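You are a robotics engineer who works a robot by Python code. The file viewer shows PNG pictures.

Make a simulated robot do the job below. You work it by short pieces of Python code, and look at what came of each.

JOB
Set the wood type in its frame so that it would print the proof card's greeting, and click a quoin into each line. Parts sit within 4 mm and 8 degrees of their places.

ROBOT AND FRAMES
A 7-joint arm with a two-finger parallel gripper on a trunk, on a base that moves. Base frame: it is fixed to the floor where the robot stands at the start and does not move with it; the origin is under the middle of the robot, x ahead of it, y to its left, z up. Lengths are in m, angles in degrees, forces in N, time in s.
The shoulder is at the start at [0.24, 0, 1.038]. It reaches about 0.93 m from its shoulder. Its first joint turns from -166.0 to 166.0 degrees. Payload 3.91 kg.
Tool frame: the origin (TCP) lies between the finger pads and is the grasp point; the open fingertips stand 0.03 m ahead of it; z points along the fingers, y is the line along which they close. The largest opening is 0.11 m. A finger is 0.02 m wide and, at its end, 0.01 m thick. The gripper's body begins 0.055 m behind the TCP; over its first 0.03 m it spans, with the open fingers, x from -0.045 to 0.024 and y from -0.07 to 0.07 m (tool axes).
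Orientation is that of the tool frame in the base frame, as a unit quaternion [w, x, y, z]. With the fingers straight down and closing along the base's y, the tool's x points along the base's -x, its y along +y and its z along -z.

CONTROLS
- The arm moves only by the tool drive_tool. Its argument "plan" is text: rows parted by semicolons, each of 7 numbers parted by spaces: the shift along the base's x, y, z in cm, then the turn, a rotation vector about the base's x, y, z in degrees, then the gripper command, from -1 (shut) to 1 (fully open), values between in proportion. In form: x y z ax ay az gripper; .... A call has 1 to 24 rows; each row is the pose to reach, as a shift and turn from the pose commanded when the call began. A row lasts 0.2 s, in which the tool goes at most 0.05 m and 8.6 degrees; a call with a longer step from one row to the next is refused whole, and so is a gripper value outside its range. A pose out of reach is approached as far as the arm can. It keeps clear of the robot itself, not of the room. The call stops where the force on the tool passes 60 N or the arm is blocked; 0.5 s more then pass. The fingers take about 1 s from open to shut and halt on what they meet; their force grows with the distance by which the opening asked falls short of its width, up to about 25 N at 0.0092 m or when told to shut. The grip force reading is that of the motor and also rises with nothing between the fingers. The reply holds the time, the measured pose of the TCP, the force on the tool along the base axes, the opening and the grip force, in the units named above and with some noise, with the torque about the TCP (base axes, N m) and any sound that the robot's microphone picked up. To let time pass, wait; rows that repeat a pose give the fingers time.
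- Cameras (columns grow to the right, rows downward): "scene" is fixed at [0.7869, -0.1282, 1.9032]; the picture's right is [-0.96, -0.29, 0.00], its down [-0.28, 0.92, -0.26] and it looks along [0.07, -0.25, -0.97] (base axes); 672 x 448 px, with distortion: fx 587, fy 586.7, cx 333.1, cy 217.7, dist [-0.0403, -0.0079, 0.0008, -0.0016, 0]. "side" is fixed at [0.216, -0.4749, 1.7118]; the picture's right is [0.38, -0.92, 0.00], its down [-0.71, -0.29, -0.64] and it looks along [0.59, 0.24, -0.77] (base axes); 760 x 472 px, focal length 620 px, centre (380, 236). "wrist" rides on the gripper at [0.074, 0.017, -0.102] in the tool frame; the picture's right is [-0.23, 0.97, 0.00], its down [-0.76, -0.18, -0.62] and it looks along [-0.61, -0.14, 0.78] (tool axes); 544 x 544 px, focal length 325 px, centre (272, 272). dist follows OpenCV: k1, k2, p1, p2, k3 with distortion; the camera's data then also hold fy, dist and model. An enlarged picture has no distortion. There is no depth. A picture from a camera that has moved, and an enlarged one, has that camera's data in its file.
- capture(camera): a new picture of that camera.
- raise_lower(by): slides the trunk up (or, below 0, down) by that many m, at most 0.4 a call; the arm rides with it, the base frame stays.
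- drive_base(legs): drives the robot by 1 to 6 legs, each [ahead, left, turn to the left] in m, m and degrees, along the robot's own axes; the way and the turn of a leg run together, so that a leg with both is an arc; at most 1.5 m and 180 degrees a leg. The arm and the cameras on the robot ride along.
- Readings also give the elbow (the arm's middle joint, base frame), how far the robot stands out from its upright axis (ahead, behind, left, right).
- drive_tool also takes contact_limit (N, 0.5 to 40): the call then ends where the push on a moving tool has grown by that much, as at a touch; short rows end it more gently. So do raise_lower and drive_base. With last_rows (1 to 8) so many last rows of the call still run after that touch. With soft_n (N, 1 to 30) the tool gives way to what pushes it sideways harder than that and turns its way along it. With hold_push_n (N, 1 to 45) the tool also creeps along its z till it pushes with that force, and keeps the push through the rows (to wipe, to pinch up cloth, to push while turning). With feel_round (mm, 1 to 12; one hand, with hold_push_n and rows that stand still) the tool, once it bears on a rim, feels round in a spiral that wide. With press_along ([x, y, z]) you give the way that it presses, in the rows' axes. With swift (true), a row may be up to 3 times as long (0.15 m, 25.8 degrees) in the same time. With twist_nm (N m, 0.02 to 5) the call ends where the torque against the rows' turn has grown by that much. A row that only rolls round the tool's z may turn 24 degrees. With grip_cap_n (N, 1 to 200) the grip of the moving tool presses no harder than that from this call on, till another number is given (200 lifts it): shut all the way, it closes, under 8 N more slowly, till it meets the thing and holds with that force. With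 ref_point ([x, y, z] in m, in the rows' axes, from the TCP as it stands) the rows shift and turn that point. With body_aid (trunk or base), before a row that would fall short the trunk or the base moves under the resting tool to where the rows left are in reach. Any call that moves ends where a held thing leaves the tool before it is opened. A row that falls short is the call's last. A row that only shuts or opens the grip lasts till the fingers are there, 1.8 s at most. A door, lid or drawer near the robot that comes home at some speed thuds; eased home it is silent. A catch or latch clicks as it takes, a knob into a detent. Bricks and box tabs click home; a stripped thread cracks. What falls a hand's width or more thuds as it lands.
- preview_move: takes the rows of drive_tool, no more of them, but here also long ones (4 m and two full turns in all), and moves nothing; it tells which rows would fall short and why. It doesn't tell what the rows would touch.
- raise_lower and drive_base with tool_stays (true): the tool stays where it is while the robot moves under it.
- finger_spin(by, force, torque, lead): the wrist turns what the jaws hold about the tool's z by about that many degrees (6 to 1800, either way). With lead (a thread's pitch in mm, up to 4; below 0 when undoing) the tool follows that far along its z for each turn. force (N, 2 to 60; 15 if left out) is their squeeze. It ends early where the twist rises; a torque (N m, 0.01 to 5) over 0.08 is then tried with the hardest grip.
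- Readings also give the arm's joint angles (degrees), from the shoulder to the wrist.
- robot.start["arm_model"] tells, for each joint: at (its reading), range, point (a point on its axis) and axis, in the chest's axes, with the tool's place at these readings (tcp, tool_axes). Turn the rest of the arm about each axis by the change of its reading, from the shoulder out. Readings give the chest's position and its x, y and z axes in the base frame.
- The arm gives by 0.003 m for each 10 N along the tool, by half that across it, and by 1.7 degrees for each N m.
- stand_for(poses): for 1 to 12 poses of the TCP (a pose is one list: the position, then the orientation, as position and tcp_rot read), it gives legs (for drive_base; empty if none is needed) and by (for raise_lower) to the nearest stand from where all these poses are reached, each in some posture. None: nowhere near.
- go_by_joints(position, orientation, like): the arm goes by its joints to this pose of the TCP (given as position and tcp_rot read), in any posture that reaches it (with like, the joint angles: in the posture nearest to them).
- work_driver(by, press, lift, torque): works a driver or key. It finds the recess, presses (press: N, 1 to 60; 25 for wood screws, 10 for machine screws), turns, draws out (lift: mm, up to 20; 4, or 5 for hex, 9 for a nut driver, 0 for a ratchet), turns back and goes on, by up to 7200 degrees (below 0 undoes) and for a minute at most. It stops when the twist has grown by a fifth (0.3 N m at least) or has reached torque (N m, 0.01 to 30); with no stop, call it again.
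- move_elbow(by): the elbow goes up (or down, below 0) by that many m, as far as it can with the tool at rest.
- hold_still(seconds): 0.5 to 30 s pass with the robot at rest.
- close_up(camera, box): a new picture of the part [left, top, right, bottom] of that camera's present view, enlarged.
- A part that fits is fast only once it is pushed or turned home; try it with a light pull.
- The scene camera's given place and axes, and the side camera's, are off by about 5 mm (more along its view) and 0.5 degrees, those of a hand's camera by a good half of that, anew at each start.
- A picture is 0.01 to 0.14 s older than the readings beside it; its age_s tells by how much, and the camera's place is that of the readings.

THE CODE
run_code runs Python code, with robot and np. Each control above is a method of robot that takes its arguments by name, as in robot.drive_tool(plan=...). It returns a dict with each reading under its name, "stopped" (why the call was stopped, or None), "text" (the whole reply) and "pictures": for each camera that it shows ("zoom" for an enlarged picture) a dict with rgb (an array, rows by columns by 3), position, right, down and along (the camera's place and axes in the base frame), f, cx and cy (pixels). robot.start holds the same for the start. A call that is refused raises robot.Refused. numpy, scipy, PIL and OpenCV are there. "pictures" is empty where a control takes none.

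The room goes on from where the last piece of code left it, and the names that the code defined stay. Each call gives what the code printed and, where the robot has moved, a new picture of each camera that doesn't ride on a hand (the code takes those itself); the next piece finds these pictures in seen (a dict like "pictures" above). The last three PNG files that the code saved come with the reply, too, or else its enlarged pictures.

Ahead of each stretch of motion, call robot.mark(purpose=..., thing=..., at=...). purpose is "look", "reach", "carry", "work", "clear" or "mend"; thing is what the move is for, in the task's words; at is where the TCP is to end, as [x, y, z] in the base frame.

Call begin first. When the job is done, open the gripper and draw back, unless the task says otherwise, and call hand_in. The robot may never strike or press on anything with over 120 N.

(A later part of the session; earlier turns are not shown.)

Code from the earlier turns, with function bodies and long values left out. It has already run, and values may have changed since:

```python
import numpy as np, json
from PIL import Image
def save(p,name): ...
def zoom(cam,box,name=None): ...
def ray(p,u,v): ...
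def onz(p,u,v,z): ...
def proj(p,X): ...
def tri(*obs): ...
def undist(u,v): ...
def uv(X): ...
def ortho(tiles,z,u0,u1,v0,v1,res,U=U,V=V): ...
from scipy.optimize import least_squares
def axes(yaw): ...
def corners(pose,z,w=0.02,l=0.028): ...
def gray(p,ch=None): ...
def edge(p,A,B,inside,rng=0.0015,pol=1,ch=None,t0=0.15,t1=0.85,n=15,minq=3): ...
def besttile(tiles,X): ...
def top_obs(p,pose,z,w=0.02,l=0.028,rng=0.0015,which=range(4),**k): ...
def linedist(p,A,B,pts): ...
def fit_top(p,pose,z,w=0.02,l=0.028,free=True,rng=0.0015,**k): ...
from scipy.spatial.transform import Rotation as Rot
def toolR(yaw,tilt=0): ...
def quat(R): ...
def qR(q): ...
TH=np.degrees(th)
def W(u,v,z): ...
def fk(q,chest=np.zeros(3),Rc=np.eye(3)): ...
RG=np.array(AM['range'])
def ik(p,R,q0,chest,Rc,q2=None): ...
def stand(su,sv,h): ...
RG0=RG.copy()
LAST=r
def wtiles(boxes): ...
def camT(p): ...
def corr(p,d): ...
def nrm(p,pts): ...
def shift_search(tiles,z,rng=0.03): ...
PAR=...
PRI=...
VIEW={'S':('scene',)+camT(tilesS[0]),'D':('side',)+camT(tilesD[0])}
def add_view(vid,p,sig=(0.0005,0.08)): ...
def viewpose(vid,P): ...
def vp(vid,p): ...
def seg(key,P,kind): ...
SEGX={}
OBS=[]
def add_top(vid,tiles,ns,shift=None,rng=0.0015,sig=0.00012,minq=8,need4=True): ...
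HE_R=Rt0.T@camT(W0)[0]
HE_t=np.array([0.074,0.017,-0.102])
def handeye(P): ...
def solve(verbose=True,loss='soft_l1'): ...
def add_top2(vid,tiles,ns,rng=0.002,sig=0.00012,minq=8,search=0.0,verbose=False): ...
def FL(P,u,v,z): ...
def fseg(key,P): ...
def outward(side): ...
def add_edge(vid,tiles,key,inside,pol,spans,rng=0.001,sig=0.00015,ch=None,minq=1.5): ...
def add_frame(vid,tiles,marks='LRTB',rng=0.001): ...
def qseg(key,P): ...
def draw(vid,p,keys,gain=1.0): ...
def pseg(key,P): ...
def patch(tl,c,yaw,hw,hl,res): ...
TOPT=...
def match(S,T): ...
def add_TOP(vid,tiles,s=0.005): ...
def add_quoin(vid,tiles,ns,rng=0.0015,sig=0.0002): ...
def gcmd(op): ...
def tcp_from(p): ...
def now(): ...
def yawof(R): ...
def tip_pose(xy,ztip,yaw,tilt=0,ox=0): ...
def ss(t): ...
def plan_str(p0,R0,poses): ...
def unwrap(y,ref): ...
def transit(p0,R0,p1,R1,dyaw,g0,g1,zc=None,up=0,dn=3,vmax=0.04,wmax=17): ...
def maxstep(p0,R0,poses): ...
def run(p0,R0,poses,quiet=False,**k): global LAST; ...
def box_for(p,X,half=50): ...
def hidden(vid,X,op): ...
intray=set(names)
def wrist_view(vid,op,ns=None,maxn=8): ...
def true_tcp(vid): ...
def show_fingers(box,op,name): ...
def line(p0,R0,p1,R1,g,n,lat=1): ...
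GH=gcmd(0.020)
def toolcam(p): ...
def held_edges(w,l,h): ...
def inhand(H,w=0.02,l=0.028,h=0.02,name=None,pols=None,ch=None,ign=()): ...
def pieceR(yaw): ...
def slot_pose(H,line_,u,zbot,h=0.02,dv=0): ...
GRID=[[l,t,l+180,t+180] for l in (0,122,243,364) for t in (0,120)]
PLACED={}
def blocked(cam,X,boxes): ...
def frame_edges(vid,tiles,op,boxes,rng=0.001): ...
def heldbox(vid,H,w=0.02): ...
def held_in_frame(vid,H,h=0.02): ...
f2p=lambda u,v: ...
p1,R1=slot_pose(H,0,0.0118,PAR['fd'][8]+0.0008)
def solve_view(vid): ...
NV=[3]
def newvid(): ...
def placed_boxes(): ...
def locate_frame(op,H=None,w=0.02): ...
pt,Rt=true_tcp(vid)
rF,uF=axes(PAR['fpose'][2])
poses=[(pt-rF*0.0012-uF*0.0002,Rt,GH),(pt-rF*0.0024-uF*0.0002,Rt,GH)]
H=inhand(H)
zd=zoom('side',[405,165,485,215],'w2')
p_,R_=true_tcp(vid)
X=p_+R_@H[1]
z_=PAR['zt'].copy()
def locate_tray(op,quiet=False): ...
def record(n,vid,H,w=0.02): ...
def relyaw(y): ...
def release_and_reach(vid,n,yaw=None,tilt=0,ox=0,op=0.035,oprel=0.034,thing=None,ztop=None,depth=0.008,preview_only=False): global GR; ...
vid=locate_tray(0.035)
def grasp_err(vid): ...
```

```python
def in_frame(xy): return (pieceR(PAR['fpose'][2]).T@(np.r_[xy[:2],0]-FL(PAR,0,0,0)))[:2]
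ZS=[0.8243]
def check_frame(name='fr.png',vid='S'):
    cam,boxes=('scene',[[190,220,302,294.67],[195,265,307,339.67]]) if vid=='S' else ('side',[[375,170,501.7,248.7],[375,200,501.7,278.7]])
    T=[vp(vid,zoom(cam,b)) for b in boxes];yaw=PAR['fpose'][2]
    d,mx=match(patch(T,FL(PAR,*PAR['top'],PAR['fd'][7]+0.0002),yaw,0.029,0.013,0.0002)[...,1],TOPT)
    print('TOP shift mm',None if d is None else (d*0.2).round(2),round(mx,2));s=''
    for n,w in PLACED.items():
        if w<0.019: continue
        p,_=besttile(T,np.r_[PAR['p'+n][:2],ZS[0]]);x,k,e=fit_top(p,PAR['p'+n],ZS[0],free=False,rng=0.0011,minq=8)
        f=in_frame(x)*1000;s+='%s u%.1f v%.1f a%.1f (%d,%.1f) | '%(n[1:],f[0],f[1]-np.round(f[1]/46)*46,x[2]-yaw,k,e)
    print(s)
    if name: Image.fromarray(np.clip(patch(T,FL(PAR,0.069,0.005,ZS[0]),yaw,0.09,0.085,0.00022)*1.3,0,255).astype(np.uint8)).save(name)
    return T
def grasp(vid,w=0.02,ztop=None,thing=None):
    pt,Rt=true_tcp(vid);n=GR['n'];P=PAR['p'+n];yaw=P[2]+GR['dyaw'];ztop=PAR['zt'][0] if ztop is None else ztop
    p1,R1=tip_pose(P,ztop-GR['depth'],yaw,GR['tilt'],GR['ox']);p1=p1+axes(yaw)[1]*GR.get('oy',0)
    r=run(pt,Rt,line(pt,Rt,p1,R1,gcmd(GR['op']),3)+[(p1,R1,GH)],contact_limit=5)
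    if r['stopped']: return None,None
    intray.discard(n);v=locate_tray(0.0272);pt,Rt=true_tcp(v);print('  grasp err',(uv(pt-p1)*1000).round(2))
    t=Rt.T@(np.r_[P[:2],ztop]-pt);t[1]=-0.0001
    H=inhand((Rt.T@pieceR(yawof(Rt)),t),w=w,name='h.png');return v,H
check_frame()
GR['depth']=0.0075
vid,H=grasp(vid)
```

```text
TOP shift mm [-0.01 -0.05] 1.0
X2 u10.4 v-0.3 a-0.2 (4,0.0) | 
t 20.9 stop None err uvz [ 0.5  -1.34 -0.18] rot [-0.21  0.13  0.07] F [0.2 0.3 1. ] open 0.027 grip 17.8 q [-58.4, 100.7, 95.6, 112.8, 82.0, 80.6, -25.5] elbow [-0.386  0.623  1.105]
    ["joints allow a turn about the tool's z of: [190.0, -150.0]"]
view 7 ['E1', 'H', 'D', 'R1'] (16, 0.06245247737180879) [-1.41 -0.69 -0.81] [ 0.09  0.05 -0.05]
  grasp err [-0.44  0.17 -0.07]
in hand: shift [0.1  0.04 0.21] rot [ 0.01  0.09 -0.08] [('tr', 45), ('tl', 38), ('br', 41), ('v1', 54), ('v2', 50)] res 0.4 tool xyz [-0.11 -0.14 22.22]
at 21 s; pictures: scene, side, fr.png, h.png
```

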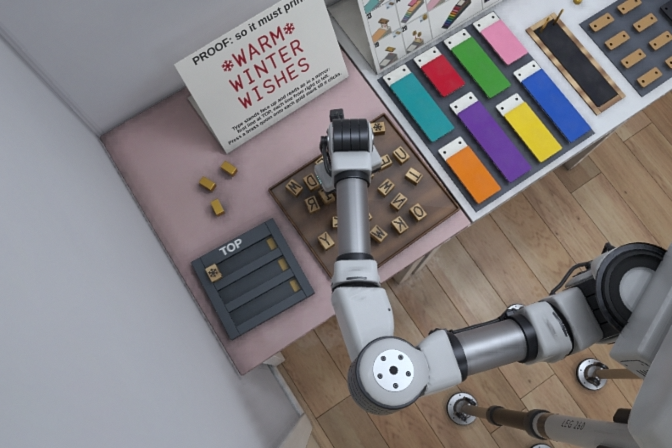

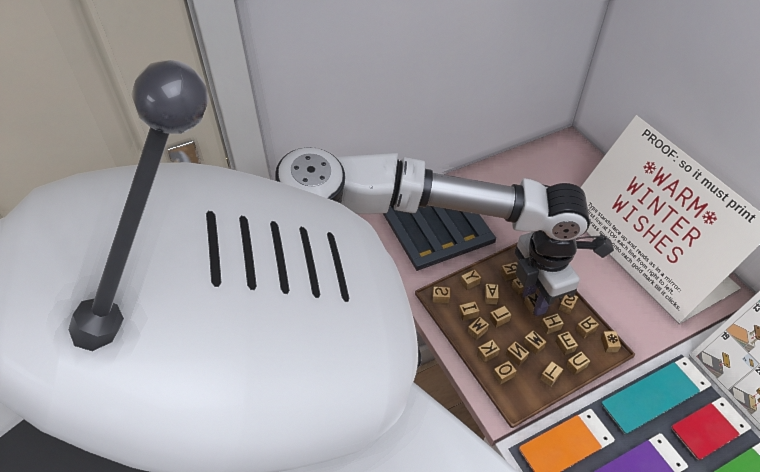

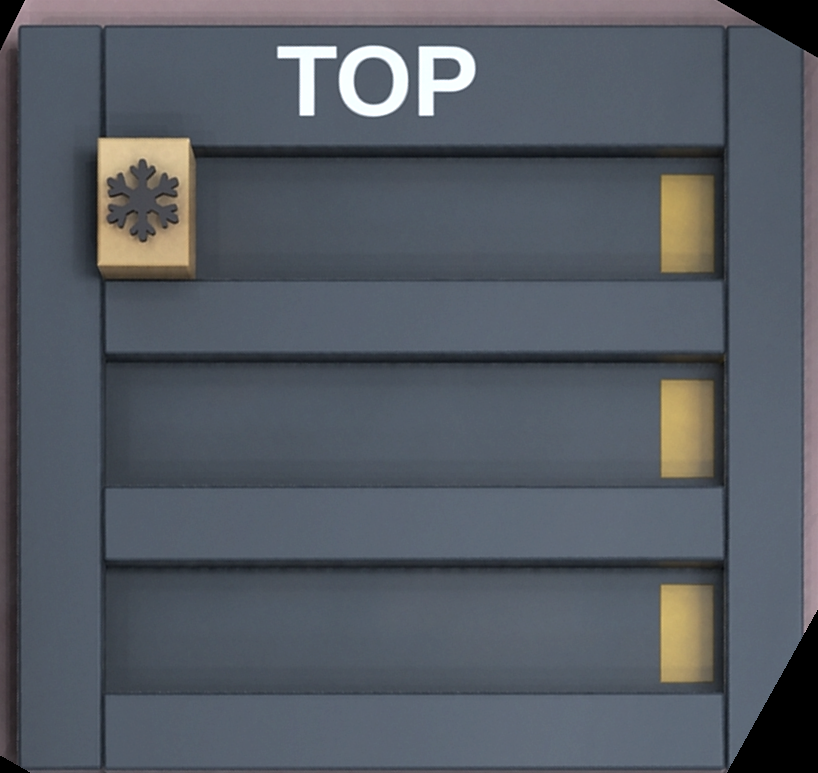

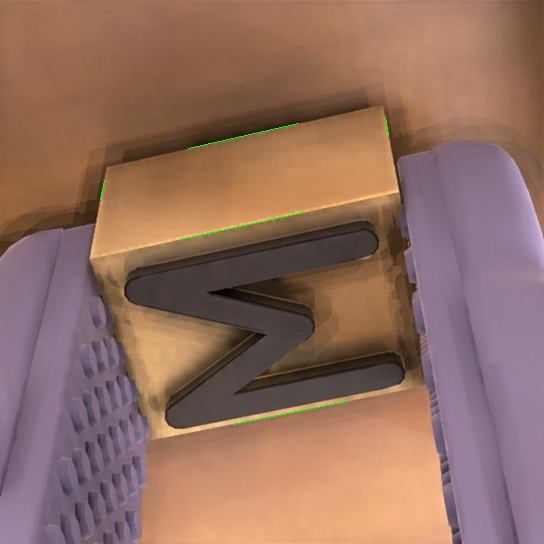

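```python
def transit(p0,R0,p1,R1,dyaw,g0,g1,zc,up=2,dn=2,vmax=0.048,wmax=17):
    D=np.linalg.norm((p1-p0)[:2])
    n=int(np.clip(np.ceil(max(1.5*D/vmax,1.5*abs(dyaw)/wmax,4)),4,24-up-dn))
    N=up+n+dn;rv=Rot.from_matrix(R0.T@Rot.from_euler('z',-dyaw,degrees=True).as_matrix()@R1).as_rotvec();out=[]
    for i in range(1,N+1):
        s=ss((i-up)/n);p=p0+(p1-p0)*s
        p[2]=p0[2]+(zc-p0[2])*ss(i/(up+2))+(p1[2]-zc)*ss((i-(N-dn-2))/(dn+2))
        R=Rot.from_euler('z',dyaw*s,degrees=True).as_matrix()@R0@Rot.from_rotvec(rv*s).as_matrix()
        out.append((p,R,g0 if i<=up else g1))
    return out
def release_and_reach(vid,n,yaw=None,tilt=0,ox=0,op=0.035,oprel=0.034,thing=None,ztop=None,depth=0.0075,preview_only=False,was='wood type'):
    global GR
    pt,Rt=true_tcp(vid);P=PAR['p'+n];yaw=P[2] if yaw is None else yaw;ztop=PAR['zt'][0] if ztop is None else ztop
    GR=dict(n=n,dyaw=yaw-P[2],tilt=tilt,ox=ox,op=op,depth=depth)
    p1,R1=tip_pose(P,ztop+0.011,yaw,tilt,ox);dy=relyaw(yaw)-relyaw(yawof(Rt))
    poses=transit(pt,Rt,p1,R1,dy,gcmd(oprel),gcmd(op),zc=0.885,up=2,dn=1,wmax=17 if abs(dy)>60 else 8.2)
    pv=robot.preview_move(plan=plan_str(pt,Rt,poses+[(p1-[0,0,0.011+depth],R1,gcmd(op))][:24-len(poses)]))['text']
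    if 'every row is in reach' not in pv or preview_only: print(pv);return None
    robot.mark(purpose='clear',thing=was,at=[float(x) for x in pt])
    run(pt,Rt,[(pt,Rt,gcmd(oprel))],quiet=True)
    robot.mark(purpose='reach',thing=thing or 'wood type: '+n[0].replace('X','snowflake'),at=[float(x) for x in p1-[0,0,0.011+depth]])
    return run(pt,Rt,poses)
def carry(vid,H,line_,u,w=0.02,thing=None,gap=0.003,zb=None):
    pt,Rt=true_tcp(vid);p1,R1=slot_pose(H,line_,u+gap,zb or PAR['fd'][7]+0.005);dy=relyaw(yawof(R1))-relyaw(yawof(Rt))
    poses=transit(pt,Rt,p1,R1,dy,GH,GH,zc=0.893,up=2,dn=2,wmax=17 if abs(dy)>60 else 8.2)
    pv=robot.preview_move(plan=plan_str(pt,Rt,poses))['text']
    if 'every row is in reach' not in pv: print(pv);return None,H
    robot.mark(purpose='carry',thing=thing or 'wood type: '+GR['n'][0].replace('X','snowflake'),at=[float(x) for x in slot_pose(H,line_,u,0.8043)[0]])
    r=run(pt,Rt,poses)
    v,T=locate_frame(0.0272,H,w);H=inhand(H,w=w);X,a=held_in_frame(v,H);print('  hover: u %.2f dv %.2f zb %.2f'%(X[0]*1000,(X[1]-PAR['fd'][1]*(1-line_))*1000,X[2]*1000),a.round(2))
    return v,H
vid,H=carry(vid,H,0,0.0305)
zoom('wrist',[170,90,370,290],'w1')
```

```text
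t 23.9 stop None err uvz [ 1.6  -1.2  -2.38] rot [-0.23 -0.02 -0.18] F [ 0.5  0.9 -0.7] open 0.027 grip 17.4 q [-64.2, 94.3, 92.1, 74.1, 85.0, 89.4, 105.0] elbow [-0.397  0.591  1.066]
    ["joints allow a turn about the tool's z of: [60.0, -280.0]"]
view 8 TOP 0.96 (18, 0.449018669466196) [ 0.03  0.74 -1.13] [-0.09  0.01  0.05]
in hand: shift [ 0.07 -0.03  0.04] rot [ 0.06  0.07 -0.02] [('tr', 35), ('tl', 21), ('br', 68), ('v1', 82), ('v2', 95)] res 0.4 tool xyz [-0.04 -0.11 22.18]
  hover: u 35.14 dv -1.14 zb 817.53 [ 0.22  0.01 -0.23]
at 24 s; pictures: scene, side, w1.png
```

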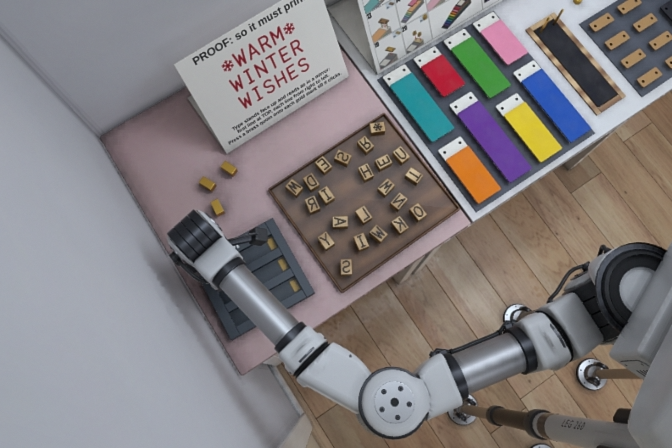

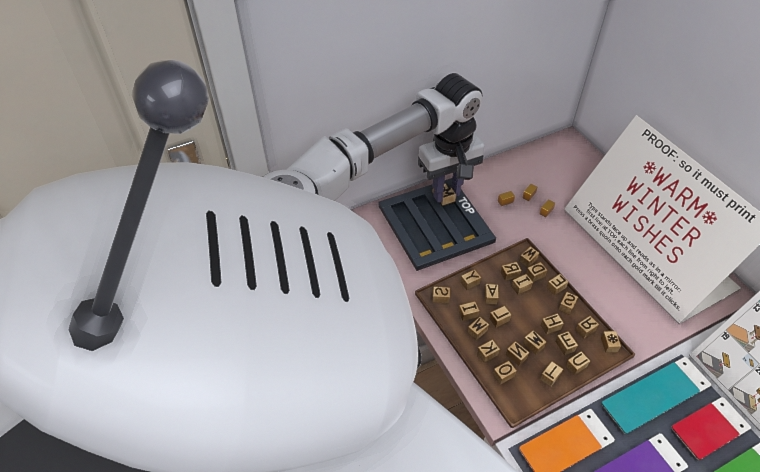

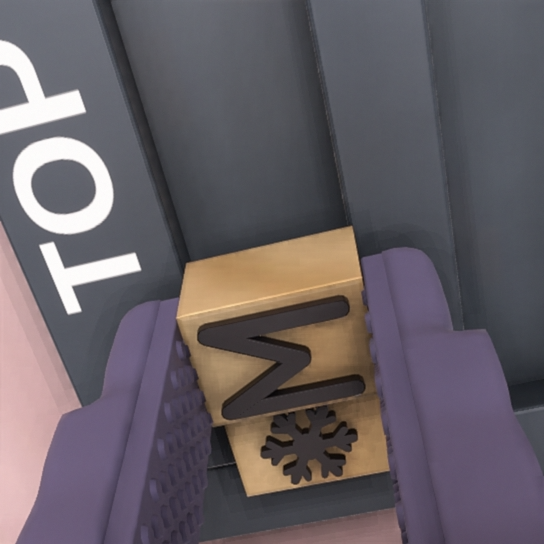

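```python
def lower(vid,H,line_,u,w=0.02,gap=0.0015,zb=0.8052,slide=True,dv=0,lim=3):
    pt,Rt=true_tcp(vid);z0=held_in_frame(vid,H)[0][2];zr=PAR['fd'][7]
    zs=[z0-0.3*(z0-zr-0.001),zr+0.0012,zr-0.003,zb+0.002,zb]
    poses=[slot_pose(H,line_,u+gap,z,dv=dv)+(GH,) for z in zs]
    if slide: poses+=[slot_pose(H,line_,u,zb,dv=dv)+(GH,)]
    r=run(pt,Rt,poses,contact_limit=lim)
    v,T=locate_frame(0.0272,H,w);H=inhand(H,w=w);X,a=held_in_frame(v,H);print('  set: u %.2f dv %.2f zb %.2f'%(X[0]*1000,(X[1]-PAR['fd'][1]*(1-line_))*1000,X[2]*1000),a.round(2))
    return v,H,X
_run=run
def run(p0,R0,poses,quiet=False,**k):
    global LAST
    d,a=maxstep(p0,R0,poses)
    if d>0.0495 or a>8.5: k['swift']=True
    r=robot.drive_tool(plan=plan_str(p0,R0,poses),**k);LAST=r
    if not quiet: print('t',r['clock'],'stop',r['stopped'] and r['stopped'][:75],'F',uv(np.array(r['ft_force'])).round(1),'open',r['opening'],'grip',r['grip_force'],'q',np.round(r['joint angles']),'elbow',uv(np.array(r['elbow'])).round(2))
    ex=[l for l in r['text'].split('\n') if l.split(':')[0] not in('clock','position','tcp_rot','ft_force','moment','opening','grip_force','joint angles','elbow','trunk travel left (down, up)','robot x, y, heading','stands out','chest position','chest axes') and not l.startswith(('joints allow','stopped in row'))]
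    if ex: print('   ',ex)
    return r
vid,H,X=lower(vid,H,0,0.0304)
zoom('wrist',[170,90,370,290],'w1')
```

```text
t 26.1 stop stopped in row 6: the force on the tool changed by as much as was asked; th F [ 1.6 -0.   0.1] open 0.027 grip 17.8 q [-64.  94.  93.  73.  86.  89. 106.] elbow [-0.4   0.59  1.06]
view 9 TOP 0.94 (14, 0.35866515321215753) [-1.05  0.44 -0.23] [-0.04 -0.08  0.03]
in hand: shift [ 0.1   0.01 -0.19] rot [ 0.01  0.63 -0.1 ] [('tr', 27), ('tl', 15), ('br', 43), ('v1', 41), ('v2', 84)] res 0.6 tool xyz [ 0.07 -0.12 22.37]
  set: u 30.97 dv 0.50 zb 806.44 [ 0.39  0.6  -0.33]
at 26 s; pictures: scene, side, w1.png
```

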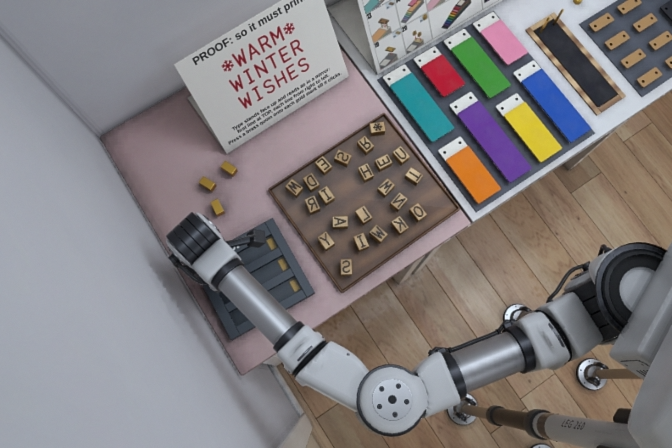

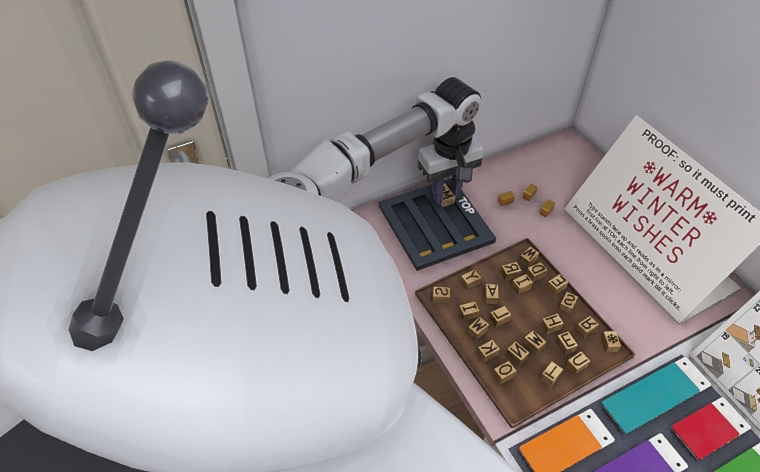

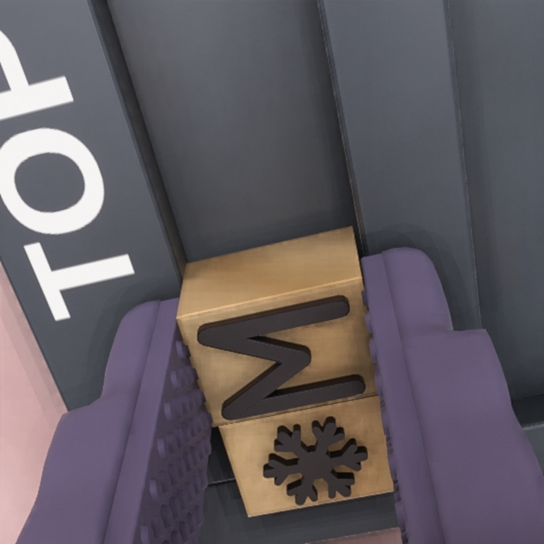

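```python
PAR['zs']=np.array([0.8238]);PRI['zs']=(np.array([0.8238]),np.array([0.002]))
def sseg(key,P):
    C=corners(P['p'+key[1]],P['zs'][0],0.02005,0.02805);return C[key[2]],C[(key[2]+1)%4]
SEGX['stop']=sseg
def add_placed(vid,tiles,op=0.0272,boxes=(),rng=0.001,ns=None):
    k=0;cam=viewpose(vid,PAR)[1];wr=VIEW[vid][0]=='wrist'
    for n in (ns or PLACED):
        if PLACED[n]<0.019: continue
        c=np.r_[PAR['p'+n][:2],PAR['zs'][0]]
        for i in range(4):
            A,B=sseg(('stop',n,i),PAR);m=(A+B)/2;o=(m-c)/np.linalg.norm(m-c)
            if any(np.linalg.norm(PAR['p'+j][:2]-(m+o*0.01)[:2])<0.008 for j in PLACED if j!=n): continue
            if wr and any(hidden(vid,A+(B-A)*t,op+0.001) or blocked(cam,A+(B-A)*t+[0,0,0.0005],boxes) for t in (0.12,0.5,0.88)): continue
            k+=add_edge(vid,tiles,('stop',n,i),-o,1,[(0.15,0.85)],rng,sig=0.00015,minq=10)
    return k
Tw=wtiles(GRID);print(add_placed(vid,Tw,boxes=[heldbox(vid,H)]))
# let the readings have a constant offset from the finger-based tool frame
PAR['foff']=np.zeros(3);PRI['foff']=(np.zeros(3),np.full(3,0.0007))
def handeye(P):
    d=P['wrist'];return HE_R@Rot.from_rotvec(d[3:]).as_matrix(),HE_t+HE_R@d[:3]+P['foff']
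print(handeye(PAR)[1])
import time;t0=time.time();rr,sd=solve();print(time.time()-t0,PAR['foff'],handeye(PAR)[1],PAR['zs'],sd['zs'],PAR['fd'])
H=inhand(H);print(held_in_frame(vid,H),in_frame(PAR['psX2']))
zd=zoom('side',[405,165,485,215],'w2')
```

```text
0
[ 0.0659  0.0149 -0.0973]
S n 151 med mm 0.033 max 0.52 
D n 168 med mm 0.037 max 0.79 
0 n 60 med mm 0.025 max 0.11 [ 0.73 -0.16  0.27 -0.04  0.01 -0.03]
1 n 20 med mm 0.025 max 0.13 [-0.74 -1.46 -0.6   0.09 -0.1   0.05]
2 n 8 med mm 0.019 max 0.21 [ 0.51 -0.07  0.73  0.03  0.    0.01]
3 n 15 med mm 0.031 max 0.14 [ 0.09  0.28 -0.02 -0.01  0.01 -0.01]
4 n 13 med mm 0.044 max 0.11 [-0.19 -0.2  -0.06  0.04  0.01 -0.07]
5 n 12 med mm 0.027 max 0.21 [ 0.88 -0.4  -0.93  0.03  0.03  0.08]
6 n 28 med mm 0.021 max 0.17 [-0.14  0.87 -0.32  0.05  0.05 -0.01]
7 n 16 med mm 0.013 max 0.05 [-0.37 -0.45  0.09  0.04  0.03 -0.05]
8 n 18 med mm 0.027 max 0.43 [ 0.11  0.65 -0.49 -0.08  0.01  0.04]
9 n 14 med mm 0.045 max 0.35 [-0.94  0.34  0.39 -0.04 -0.08  0.01]
scene [-1.7566 -3.4147  5.196 ] [ 0.0447  0.3306 -0.1911] sd [1.62 1.75 1.24] [0.09 0.08 0.07]
side [0.9018 1.3383 0.0481] [-0.1208 -0.6807 -0.2273] sd [1.19 1.12 1.31] [0.05 0.06 0.06]
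wrist [-0.3487  3.0681  7.9626] [ 0.1613 -0.1458 -0.0468] sd [0.38 0.57 0.66] [0.07 0.08 0.07]
zt [0.8234] [0.0008] ht [0.0195] bias [-0.0608  0.1138  0.0982] fw [0.0097 0.0298] finger res [-0.4 -0.3 -0.6  0.2  0.3 -0.1  0.7  0.7]
17.023579120635986 [-0.001  -0.0002  0.0003] [ 0.0659  0.0148 -0.0974] [0.8238] [0.002] [ 0.1379  0.046   0.0149 -0.0182  0.1564  0.0877 -0.078   0.8132  0.8031  0.1247  0.1366  0.011 ]
in hand: shift [0.03 0.04 0.09] rot [ 0.02  0.18 -0.01] [('tr', 26), ('tl', 15), ('br', 42), ('v1', 38), ('v2', 80)] res 0.7 tool xyz [ 0.1  -0.15 22.28]
(array([0.031 , 0.0465, 0.8063]), array([ 0.4251,  0.7739, -0.3177])) [0.0102 0.0457]
at 26 s; pictures: w2.png
```

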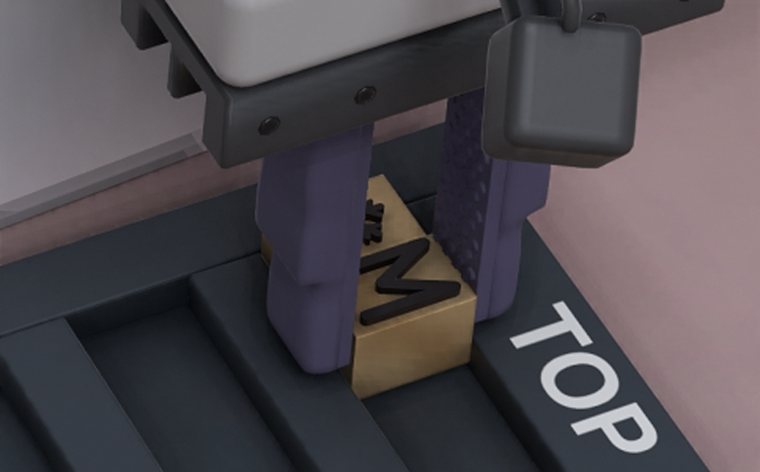

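```python
def add_placed(vid,tiles,op=0.0272,boxes=(),rng=0.001,ns=None):
    k=0;cam=viewpose(vid,PAR)[1];wr=VIEW[vid][0]=='wrist'
    for n in (ns or PLACED):
        if PLACED[n]<0.019: continue
        c=np.r_[PAR['p'+n][:2],PAR['zs'][0]]
        for i in range(4):
            A,B=sseg(('stop',n,i),PAR);m=(A+B)/2;o=(m-c)/np.linalg.norm(m-c)
            if any(np.linalg.norm(PAR['p'+j][:2]-(m+o*0.01)[:2])<0.008 for j in PLACED if j!=n): continue
            for sp in ((0.1,0.9),(0.1,0.6),(0.4,0.9)):
                if wr and any(hidden(vid,A+(B-A)*t,op+0.001) or blocked(cam,A+(B-A)*t+[0,0,0.0005],boxes) for t in np.linspace(*sp,4)): continue
                k+=add_edge(vid,tiles,('stop',n,i),-o,1,[sp],rng,sig=0.00015,minq=10);break
    return k
def release_and_reach(vid,n,yaw=None,tilt=0,ox=0,op=0.035,oprel=0.034,thing=None,ztop=None,depth=0.0075,preview_only=False,was='wood type',down=0):
    global GR
    pt,Rt=true_tcp(vid);P=PAR['p'+n];yaw=P[2] if yaw is None else yaw;ztop=PAR['zt'][0] if ztop is None else ztop
    GR=dict(n=n,dyaw=yaw-P[2],tilt=tilt,ox=ox,op=op,depth=depth)
    p1,R1=tip_pose(P,ztop+0.011,yaw,tilt,ox);dy=relyaw(yaw)-relyaw(yawof(Rt));p2=pt-[0,0,down]
    poses=transit(p2,Rt,p1,R1,dy,gcmd(oprel),gcmd(op),zc=0.885,up=2,dn=1,wmax=17 if abs(dy)>60 else 8.2)
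    pv=robot.preview_move(plan=plan_str(pt,Rt,(poses+[(p1-[0,0,0.011+depth],R1,gcmd(op))])[:24]))['text']
    if 'every row is in reach' not in pv or preview_only: print(pv);return None
    robot.mark(purpose='clear',thing=was,at=[float(x) for x in p2])
    run(pt,Rt,([(p2,Rt,GH)] if down else [])+[(p2,Rt,gcmd(oprel))],quiet=True)
    robot.mark(purpose='reach',thing=thing or 'wood type: '+n[0].replace('X','snowflake'),at=[float(x) for x in p1-[0,0,0.011+depth]])
    return run(p2,Rt,poses)
record('M',vid,H)
r=release_and_reach(vid,'R2',down=0.001)
if r:
    vid=locate_tray(0.035);grasp_err(vid);T=check_frame();zoom('wrist',[150,90,390,330],'w1')
```

```text
would fall short: row 17, 18, 19, 20, 21 (row 17: joint 7 at its end (1 is at the shoulder); short by 0.002 m and 58.0 degrees; another posture of the arm reaches the last pose; with body_aid the robot looks for a place from which the rows are in reach)
at 26 s; pictures: scene, side
```

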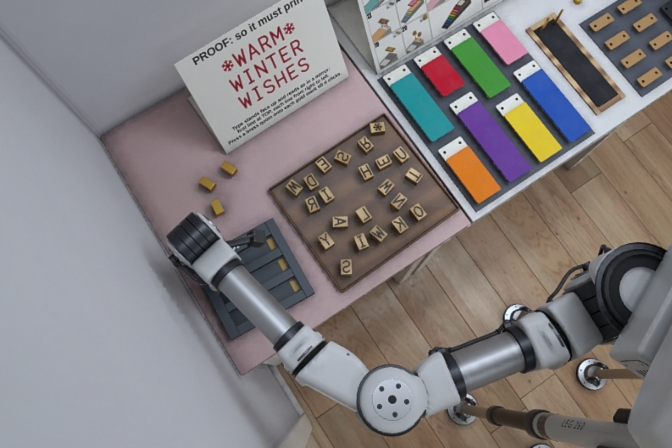

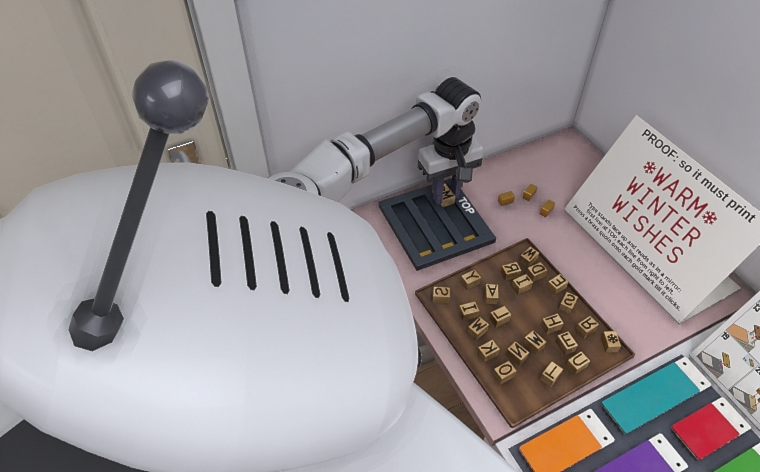

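```python
def plan_str(p0,R0,poses):
    out=[];prev=np.zeros(3)
    for p,R,g in poses:
        rv=Rot.from_matrix(R@R0.T).as_rotvec();a=np.linalg.norm(rv)
        if a>1e-6:
            alt=rv*(1-2*np.pi/a)
            if np.linalg.norm(alt-prev)<np.linalg.norm(rv-prev): rv=alt
        prev=rv
        out.append(' '.join('%.4f'%x for x in np.r_[(p-p0)*100,np.degrees(rv),g]))
    return '; '.join(out)
r=release_and_reach(vid,'R2',down=0.001)
if r:
    vid=locate_tray(0.035);grasp_err(vid);T=check_frame();zoom('wrist',[150,90,390,330],'w1')
```

```text
t 31.3 stop None F [ 0.5 -0.5 -0.2] open 0.0341 grip 0.1 q [ -44.  109.  100.  108.   75.   74. -136.] elbow [-0.34  0.7   1.15]
view 10 ['S1', 'H', 'W2', 'T'] (16, 0.06224468365459901) [-0.35 -0.2  -1.83] [ 0.03  0.09 -0.18]
tip from piece (right,up,z) mm [ 0.87 -0.28 10.49] yaw 0.32
TOP shift mm [-0.   -0.04] 1.0
X2 u10.4 v-0.3 a-0.6 (4,0.1) | M u31.1 v0.5 a-0.2 (4,0.1) |
at 31 s; pictures: scene, side, fr.png, w1.png
```

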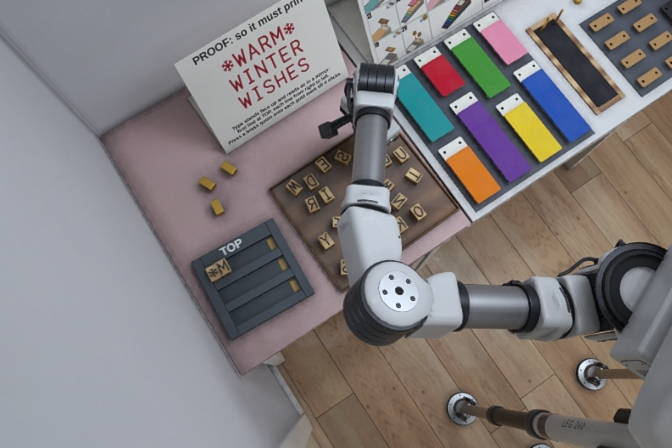

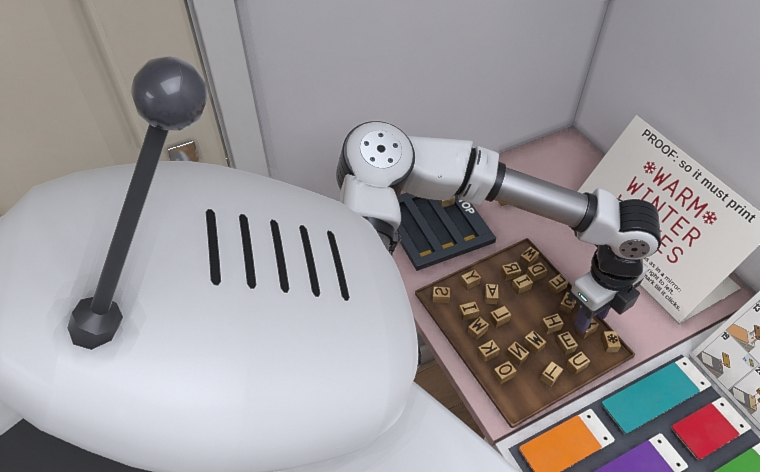

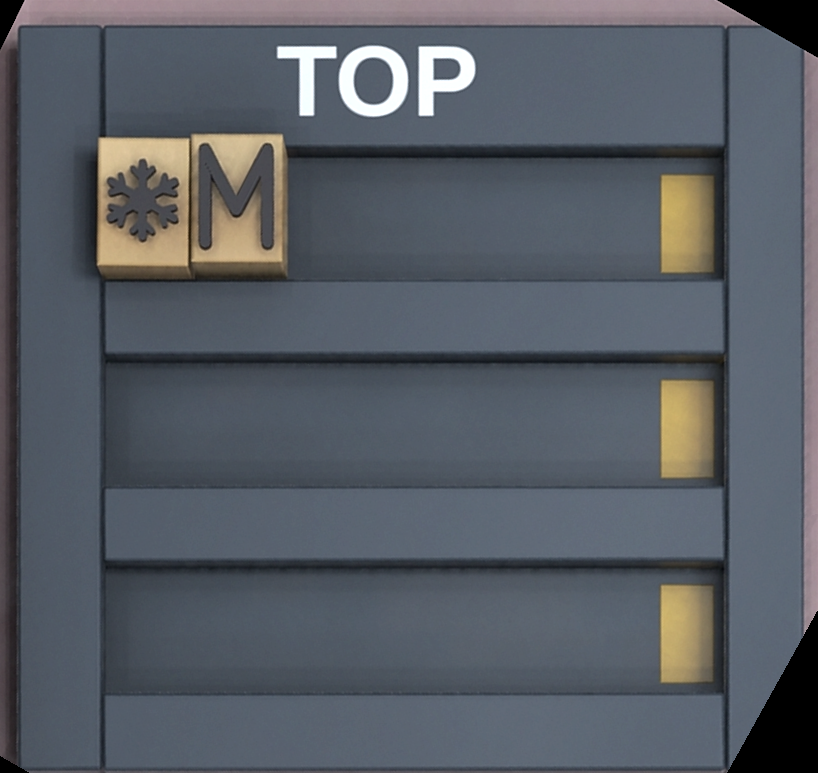

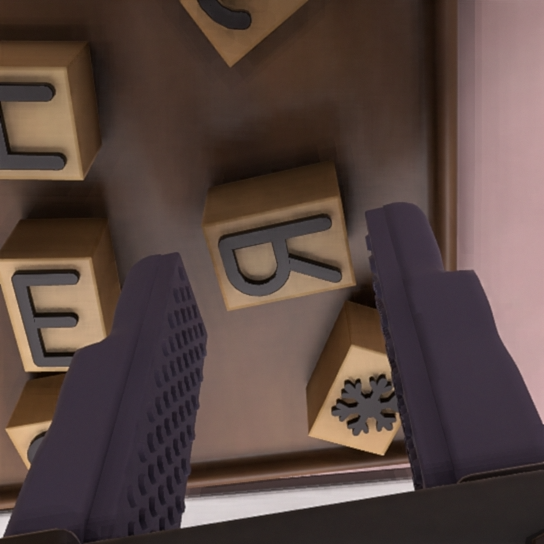

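```python
def update_placed(T):
    for n,w in PLACED.items():
        if w<0.019: continue
        p,_=besttile(T,np.r_[PAR['p'+n][:2],ZS[0]]);x,k,e=fit_top(p,PAR['p'+n],ZS[0],free=False,rng=0.0011,minq=8)
        if k>=3 and e<0.3: PAR['p'+n]=x[:3];PRI['p'+n]=(x[:3].copy(),np.array([.0003,.0003,.5]))
update_placed(T)
GR['ox']=0.0015
vid,H=grasp(vid)
if vid:
    vid,H=carry(vid,H,0,0.051)
    zoom('wrist',[170,90,370,290],'w1')
```

```text
t 33.3 stop None F [0.2 0.2 0. ] open 0.0272 grip 17.8 q [ -44.  108.  102.  108.   76.   73. -136.] elbow [-0.35  0.71  1.14]
view 11 ['S1', 'H'] (8, 0.15120812872138914) [-0.2  -0.78  0.12] [ 0.01 -0.07  0.01]
  grasp err [-0.59  0.09 -0.07]
in hand: shift [-0.2   0.07  0.16] rot [ 0.07 -0.4  -0.07] [('tr', 12), ('tl', 33), ('br', 33), ('v1', 56), ('v2', 46)] res 1.5 tool xyz [-2.13 -0.17 22.28]
t 37.9 stop None F [-0.8 -0.5 -0.9] open 0.0272 grip 17.3 q [-65.  95.  92.  80.  86.  89. 100.] elbow [-0.39  0.58  1.07]
view 12 TOP 0.78 (19, 0.5191563205116771) [ 0.9   0.81 -0.43] [-0.05  0.06  0.01]
in hand: shift [ 0.18 -0.02  0.06] rot [0.06 0.37 0.01] [('tr', 31), ('tl', 52), ('br', 61), ('v1', 67), ('v2', 96)] res 0.6 tool xyz [-1.94 -0.15 22.22]
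  hover: u 54.44 dv -0.05 zb 818.88 [-0.09  0.28  0.21]
at 38 s; pictures: scene, side, h.png, w1.png
```

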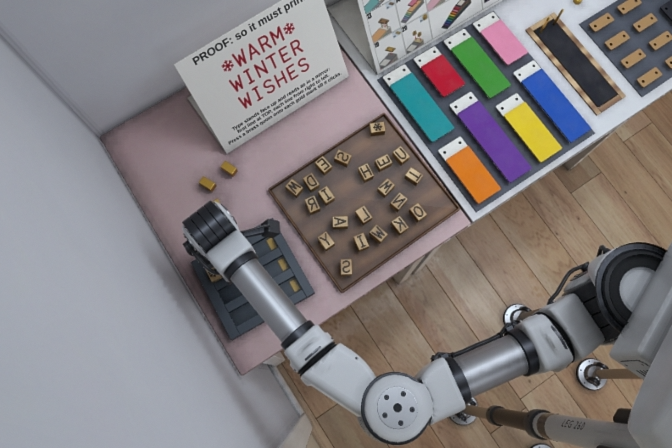

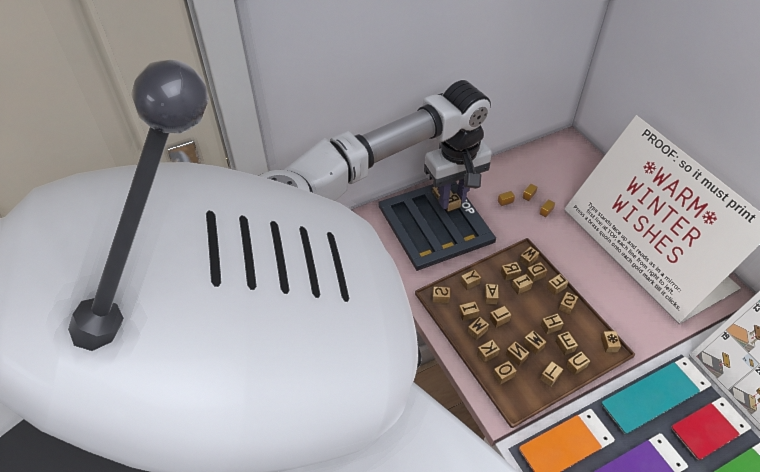

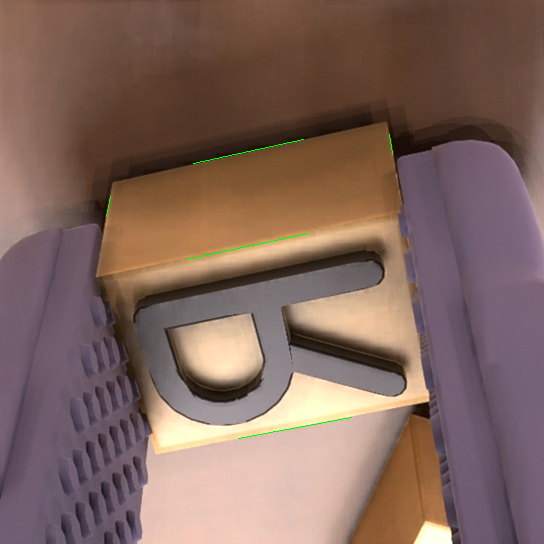

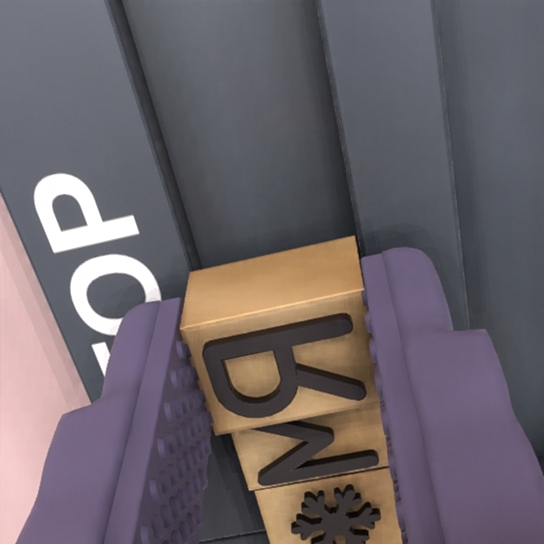

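```python
PAR['fd'][0]=0.1392;PRI['fd'][0][0]=0.1392
def locate_frame(op,H=None,w=0.02):
    vid=newvid();T=wtiles(GRID);add_view(vid,T[0],(0.0008,0.12));a=add_TOP(vid,T)
    if isinstance(a,tuple): solve_view(vid)
    for rng in (0.002,0.001,0.0007):
        OBS[:]=[o for o in OBS if not(o[0]==vid and o[1][0] in('f','stop'))]
        hb=[heldbox(vid,H,w)] if H else []
        frame_edges(vid,T,op,placed_boxes()+hb,rng)
        if rng<0.002: add_placed(vid,T,op,hb,rng)
        k=solve_view(vid)
    print('  view',vid,'TOP',np.round(a[0] if isinstance(a,tuple) else a,2),k[0],round(k[1],2),(PAR['v'+vid][:3]*1000).round(2),np.degrees(PAR['v'+vid][3:]).round(2))
    return vid,T
v2,T=locate_frame(0.0272,H);print(held_in_frame(v2,H));OBS[:]=[o for o in OBS if o[0]!=vid];vid=v2
print([(o[1]) for o in OBS if o[0]==vid])
vid,H,X=lower(vid,H,0,0.0503,gap=0.0022,zb=0.8047)
zoom('wrist',[170,90,370,290],'w1')
```

```text
view 13 TOP 0.78 20 0.44 [ 0.57  0.84 -0.16] [0.05 0.16 0.1 ]
(array([0.0545, 0.046 , 0.8186]), array([-0.2385,  0.2081,  0.2023]))
[('f', 'out', 'T'), ('f', 'out', 'T'), ('f', 'out', 'T'), ('f', 'slot', 'T', 0), ('f', 'slot', 'T', 0), ('f', 'out', 'B'), ('f', 'slot', 'B', 1), ('f', 'slot', 'B', 1), ('f', 'slot', 'B', 1), ('f', 'slot', 'B', 1), ('f', 'slot', 'B', 2), ('f', 'slot', 'B', 2), ('f', 'slot', 'B', 2), ('f', 'slot', 'B', 2), ('f', 'out', 'L'), ('f', 'out', 'L'), ('f', 'mark', 'L', 0), ('f', 'slot', 'L', 2), ('stop', 'sX2', 0), ('stop', 'sX2', 3)]
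t 39.6 stop None F [1.2 1.2 0.5] open 0.0272 grip 16.8 q [-65.  94.  93.  79.  86.  88. 101.] elbow [-0.4   0.58  1.06]
  view 14 TOP 0.77 12 0.42 [ 0.35 -0.1   0.18] [ 0.01  0.01 -0.05]
in hand: shift [0.21 0.   0.16] rot [-0.02  0.7  -0.03] [('tr', 26), ('tl', 58), ('br', 24), ('v1', 46), ('v2', 33)] res 0.5 tool xyz [-1.74 -0.16 22.06]
  set: u 51.72 dv -0.63 zb 805.17 [ 0.14  0.76 -0.36]
at 40 s; pictures: scene, side, w1.png
```

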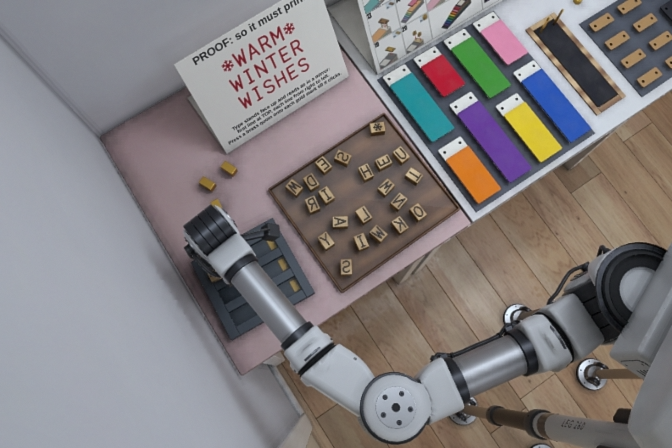

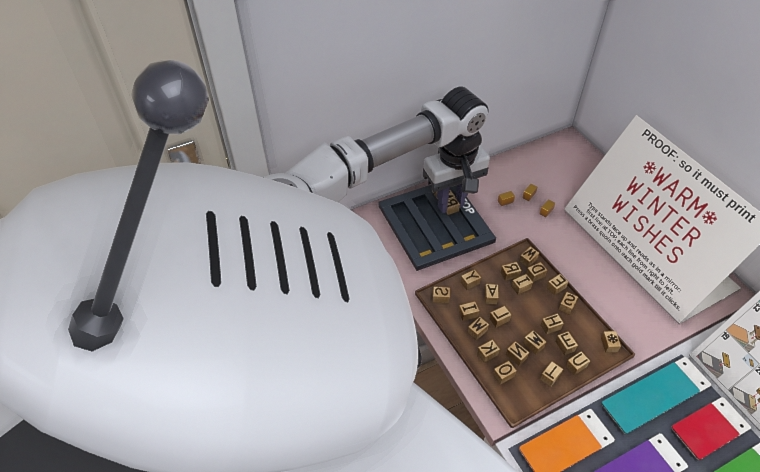

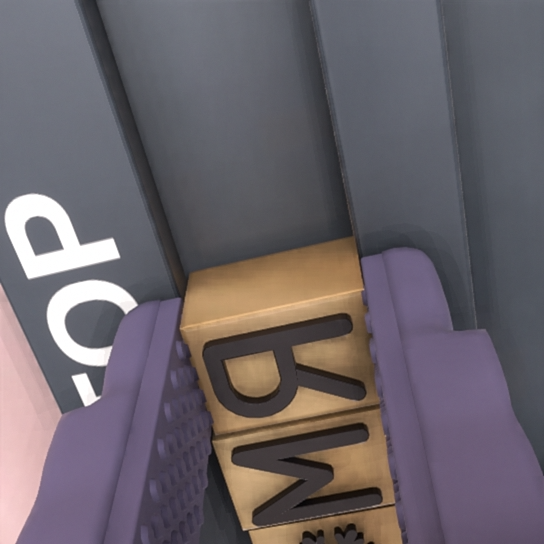

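```python
def push(vid,H,line_,du,dv=0,dz=0,lim=3,w=0.02):
    pt,Rt=true_tcp(vid);rF,uF=axes(PAR['fpose'][2])
    poses=[(pt+rF*du*s+uF*dv+[0,0,dz],Rt,GH) for s in (0.5,1)]
    r=run(pt,Rt,poses,contact_limit=lim)
    v,T=locate_frame(0.0272,H,w);H=inhand(H,w=w);X,a=held_in_frame(v,H);print('  set: u %.2f dv %.2f zb %.2f'%(X[0]*1000,(X[1]-PAR['fd'][1]*(1-line_))*1000,X[2]*1000),a.round(2))
    return v,H,X
vid,H,X=push(vid,H,0,-0.0015,dv=0.0005)
zoom('wrist',[215,190,335,310],'w1');zoom('side',[405,165,485,215],'w2')
```

```text
t 40.3 stop None F [-0.7 -0.4 -0.9] open 0.0272 grip 17.3 q [-65.  94.  93.  79.  86.  88. 102.] elbow [-0.4   0.58  1.06]
  view 15 TOP 0.8 12 0.43 [-0.62  0.66 -0.71] [-0.01 -0.04 -0.08]
in hand: shift [ 0.08 -0.15  2.63] rot [-0.02 -2.07  0.35] [('tr', 16), ('tl', 55), ('br', 27), ('v1', 59), ('v2', 43)] res 5.1 tool xyz [-1.64 -0.01 19.43]
  set: u 51.04 dv -0.58 zb 807.65 [-0.03 -1.22  0.03]
at 40 s; pictures: scene, side, w1.png, w2.png
```

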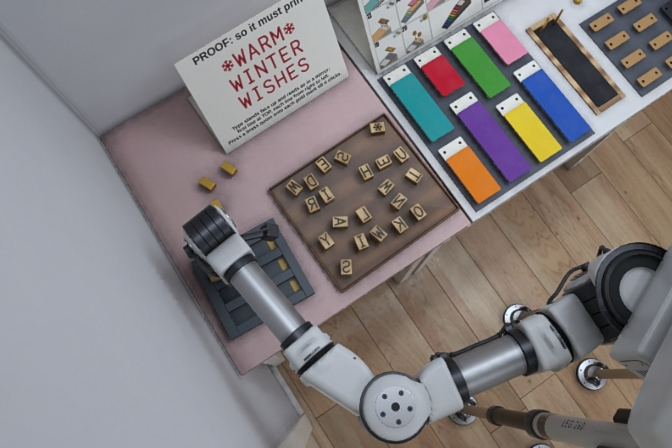

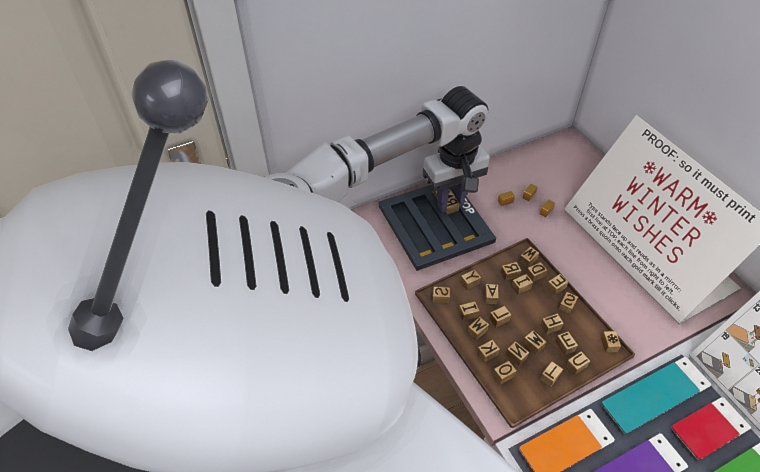

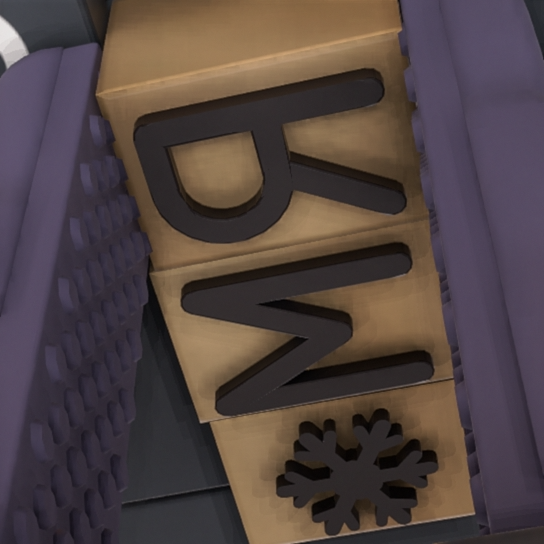

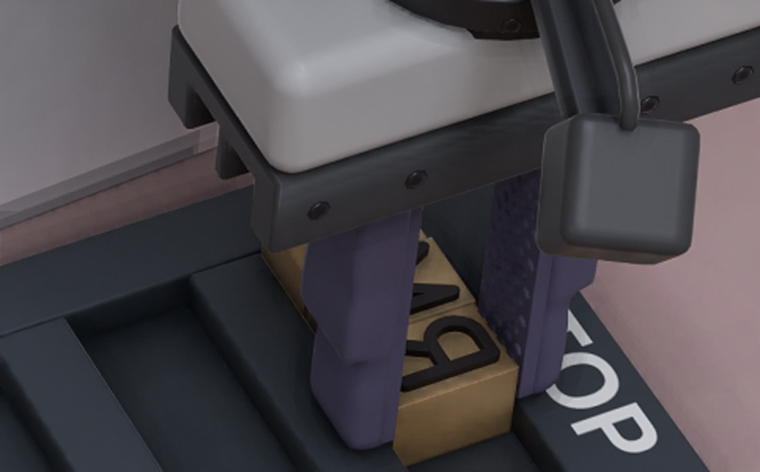

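```python
def setrec(n,line_,u,w=0.02):
    X=FL(PAR,u,PAR['fd'][1]*(1-line_),0);PAR['ps'+n]=np.r_[X[:2],PAR['fpose'][2]];PRI['ps'+n]=(PAR['ps'+n].copy(),np.array([.001,.001,1]));PLACED['s'+n]=w
setrec('R2',0,0.0505)
for tl in (0,-6,6): release_and_reach(vid,'A',tilt=tl,ox=0.0015,preview_only=True)
print(LAST['chest position'],LAST['chest axes'])
ch=np.array(LAST['chest position']);Rc=np.array(LAST['chest axes']).T
RG[6]=[-400,400]
for tl in (0,-6,6):
    for q2 in (100,108,118):
        q,e=ik(*tip_pose(PAR['pA'],0.816,PAR['pA'][2],tl),np.array([-70,100,70,110,60,90,-100.]),ch,Rc,q2);print(tl,np.round(q,1),round(e,3))
RG[:]=RG0
```

```text
every row is in reach
every row is in reach
every row is in reach
[0.3276, -0.3213, 1.0402] [[0.9469, -0.3217, 0.0], [0.3217, 0.9469, 0.0], [0.0, 0.0, 1.0]]
0 [ -69.7  100.    94.4  117.5   83.1   81.5 -173.9] 0.0
0 [ -68.7  108.    99.6  117.5   77.9   73.6 -172.5] 0.0
0 [ -66.2  117.9  106.8  117.5   70.6   63.8 -169.5] 0.0
-6 [ -65.7  100.    94.9  115.2   83.4   87.3 -175.6] 0.0
-6 [ -64.6  108.   100.3  115.2   78.2   79.4 -174.3] 0.0
-6 [ -61.9  117.9  107.9  115.2   70.9   69.5 -171.5] 0.0
6 [ -73.7  100.    94.4  119.5   82.5   75.4 -171.7] 0.0
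6 [ -72.7  108.    99.3  119.5   77.3   67.5 -170.2] 0.0
6 [ -70.3  117.9  106.2  119.5   69.9   57.7 -167. ] 0.0
at 40 s; pictures: scene, side
```

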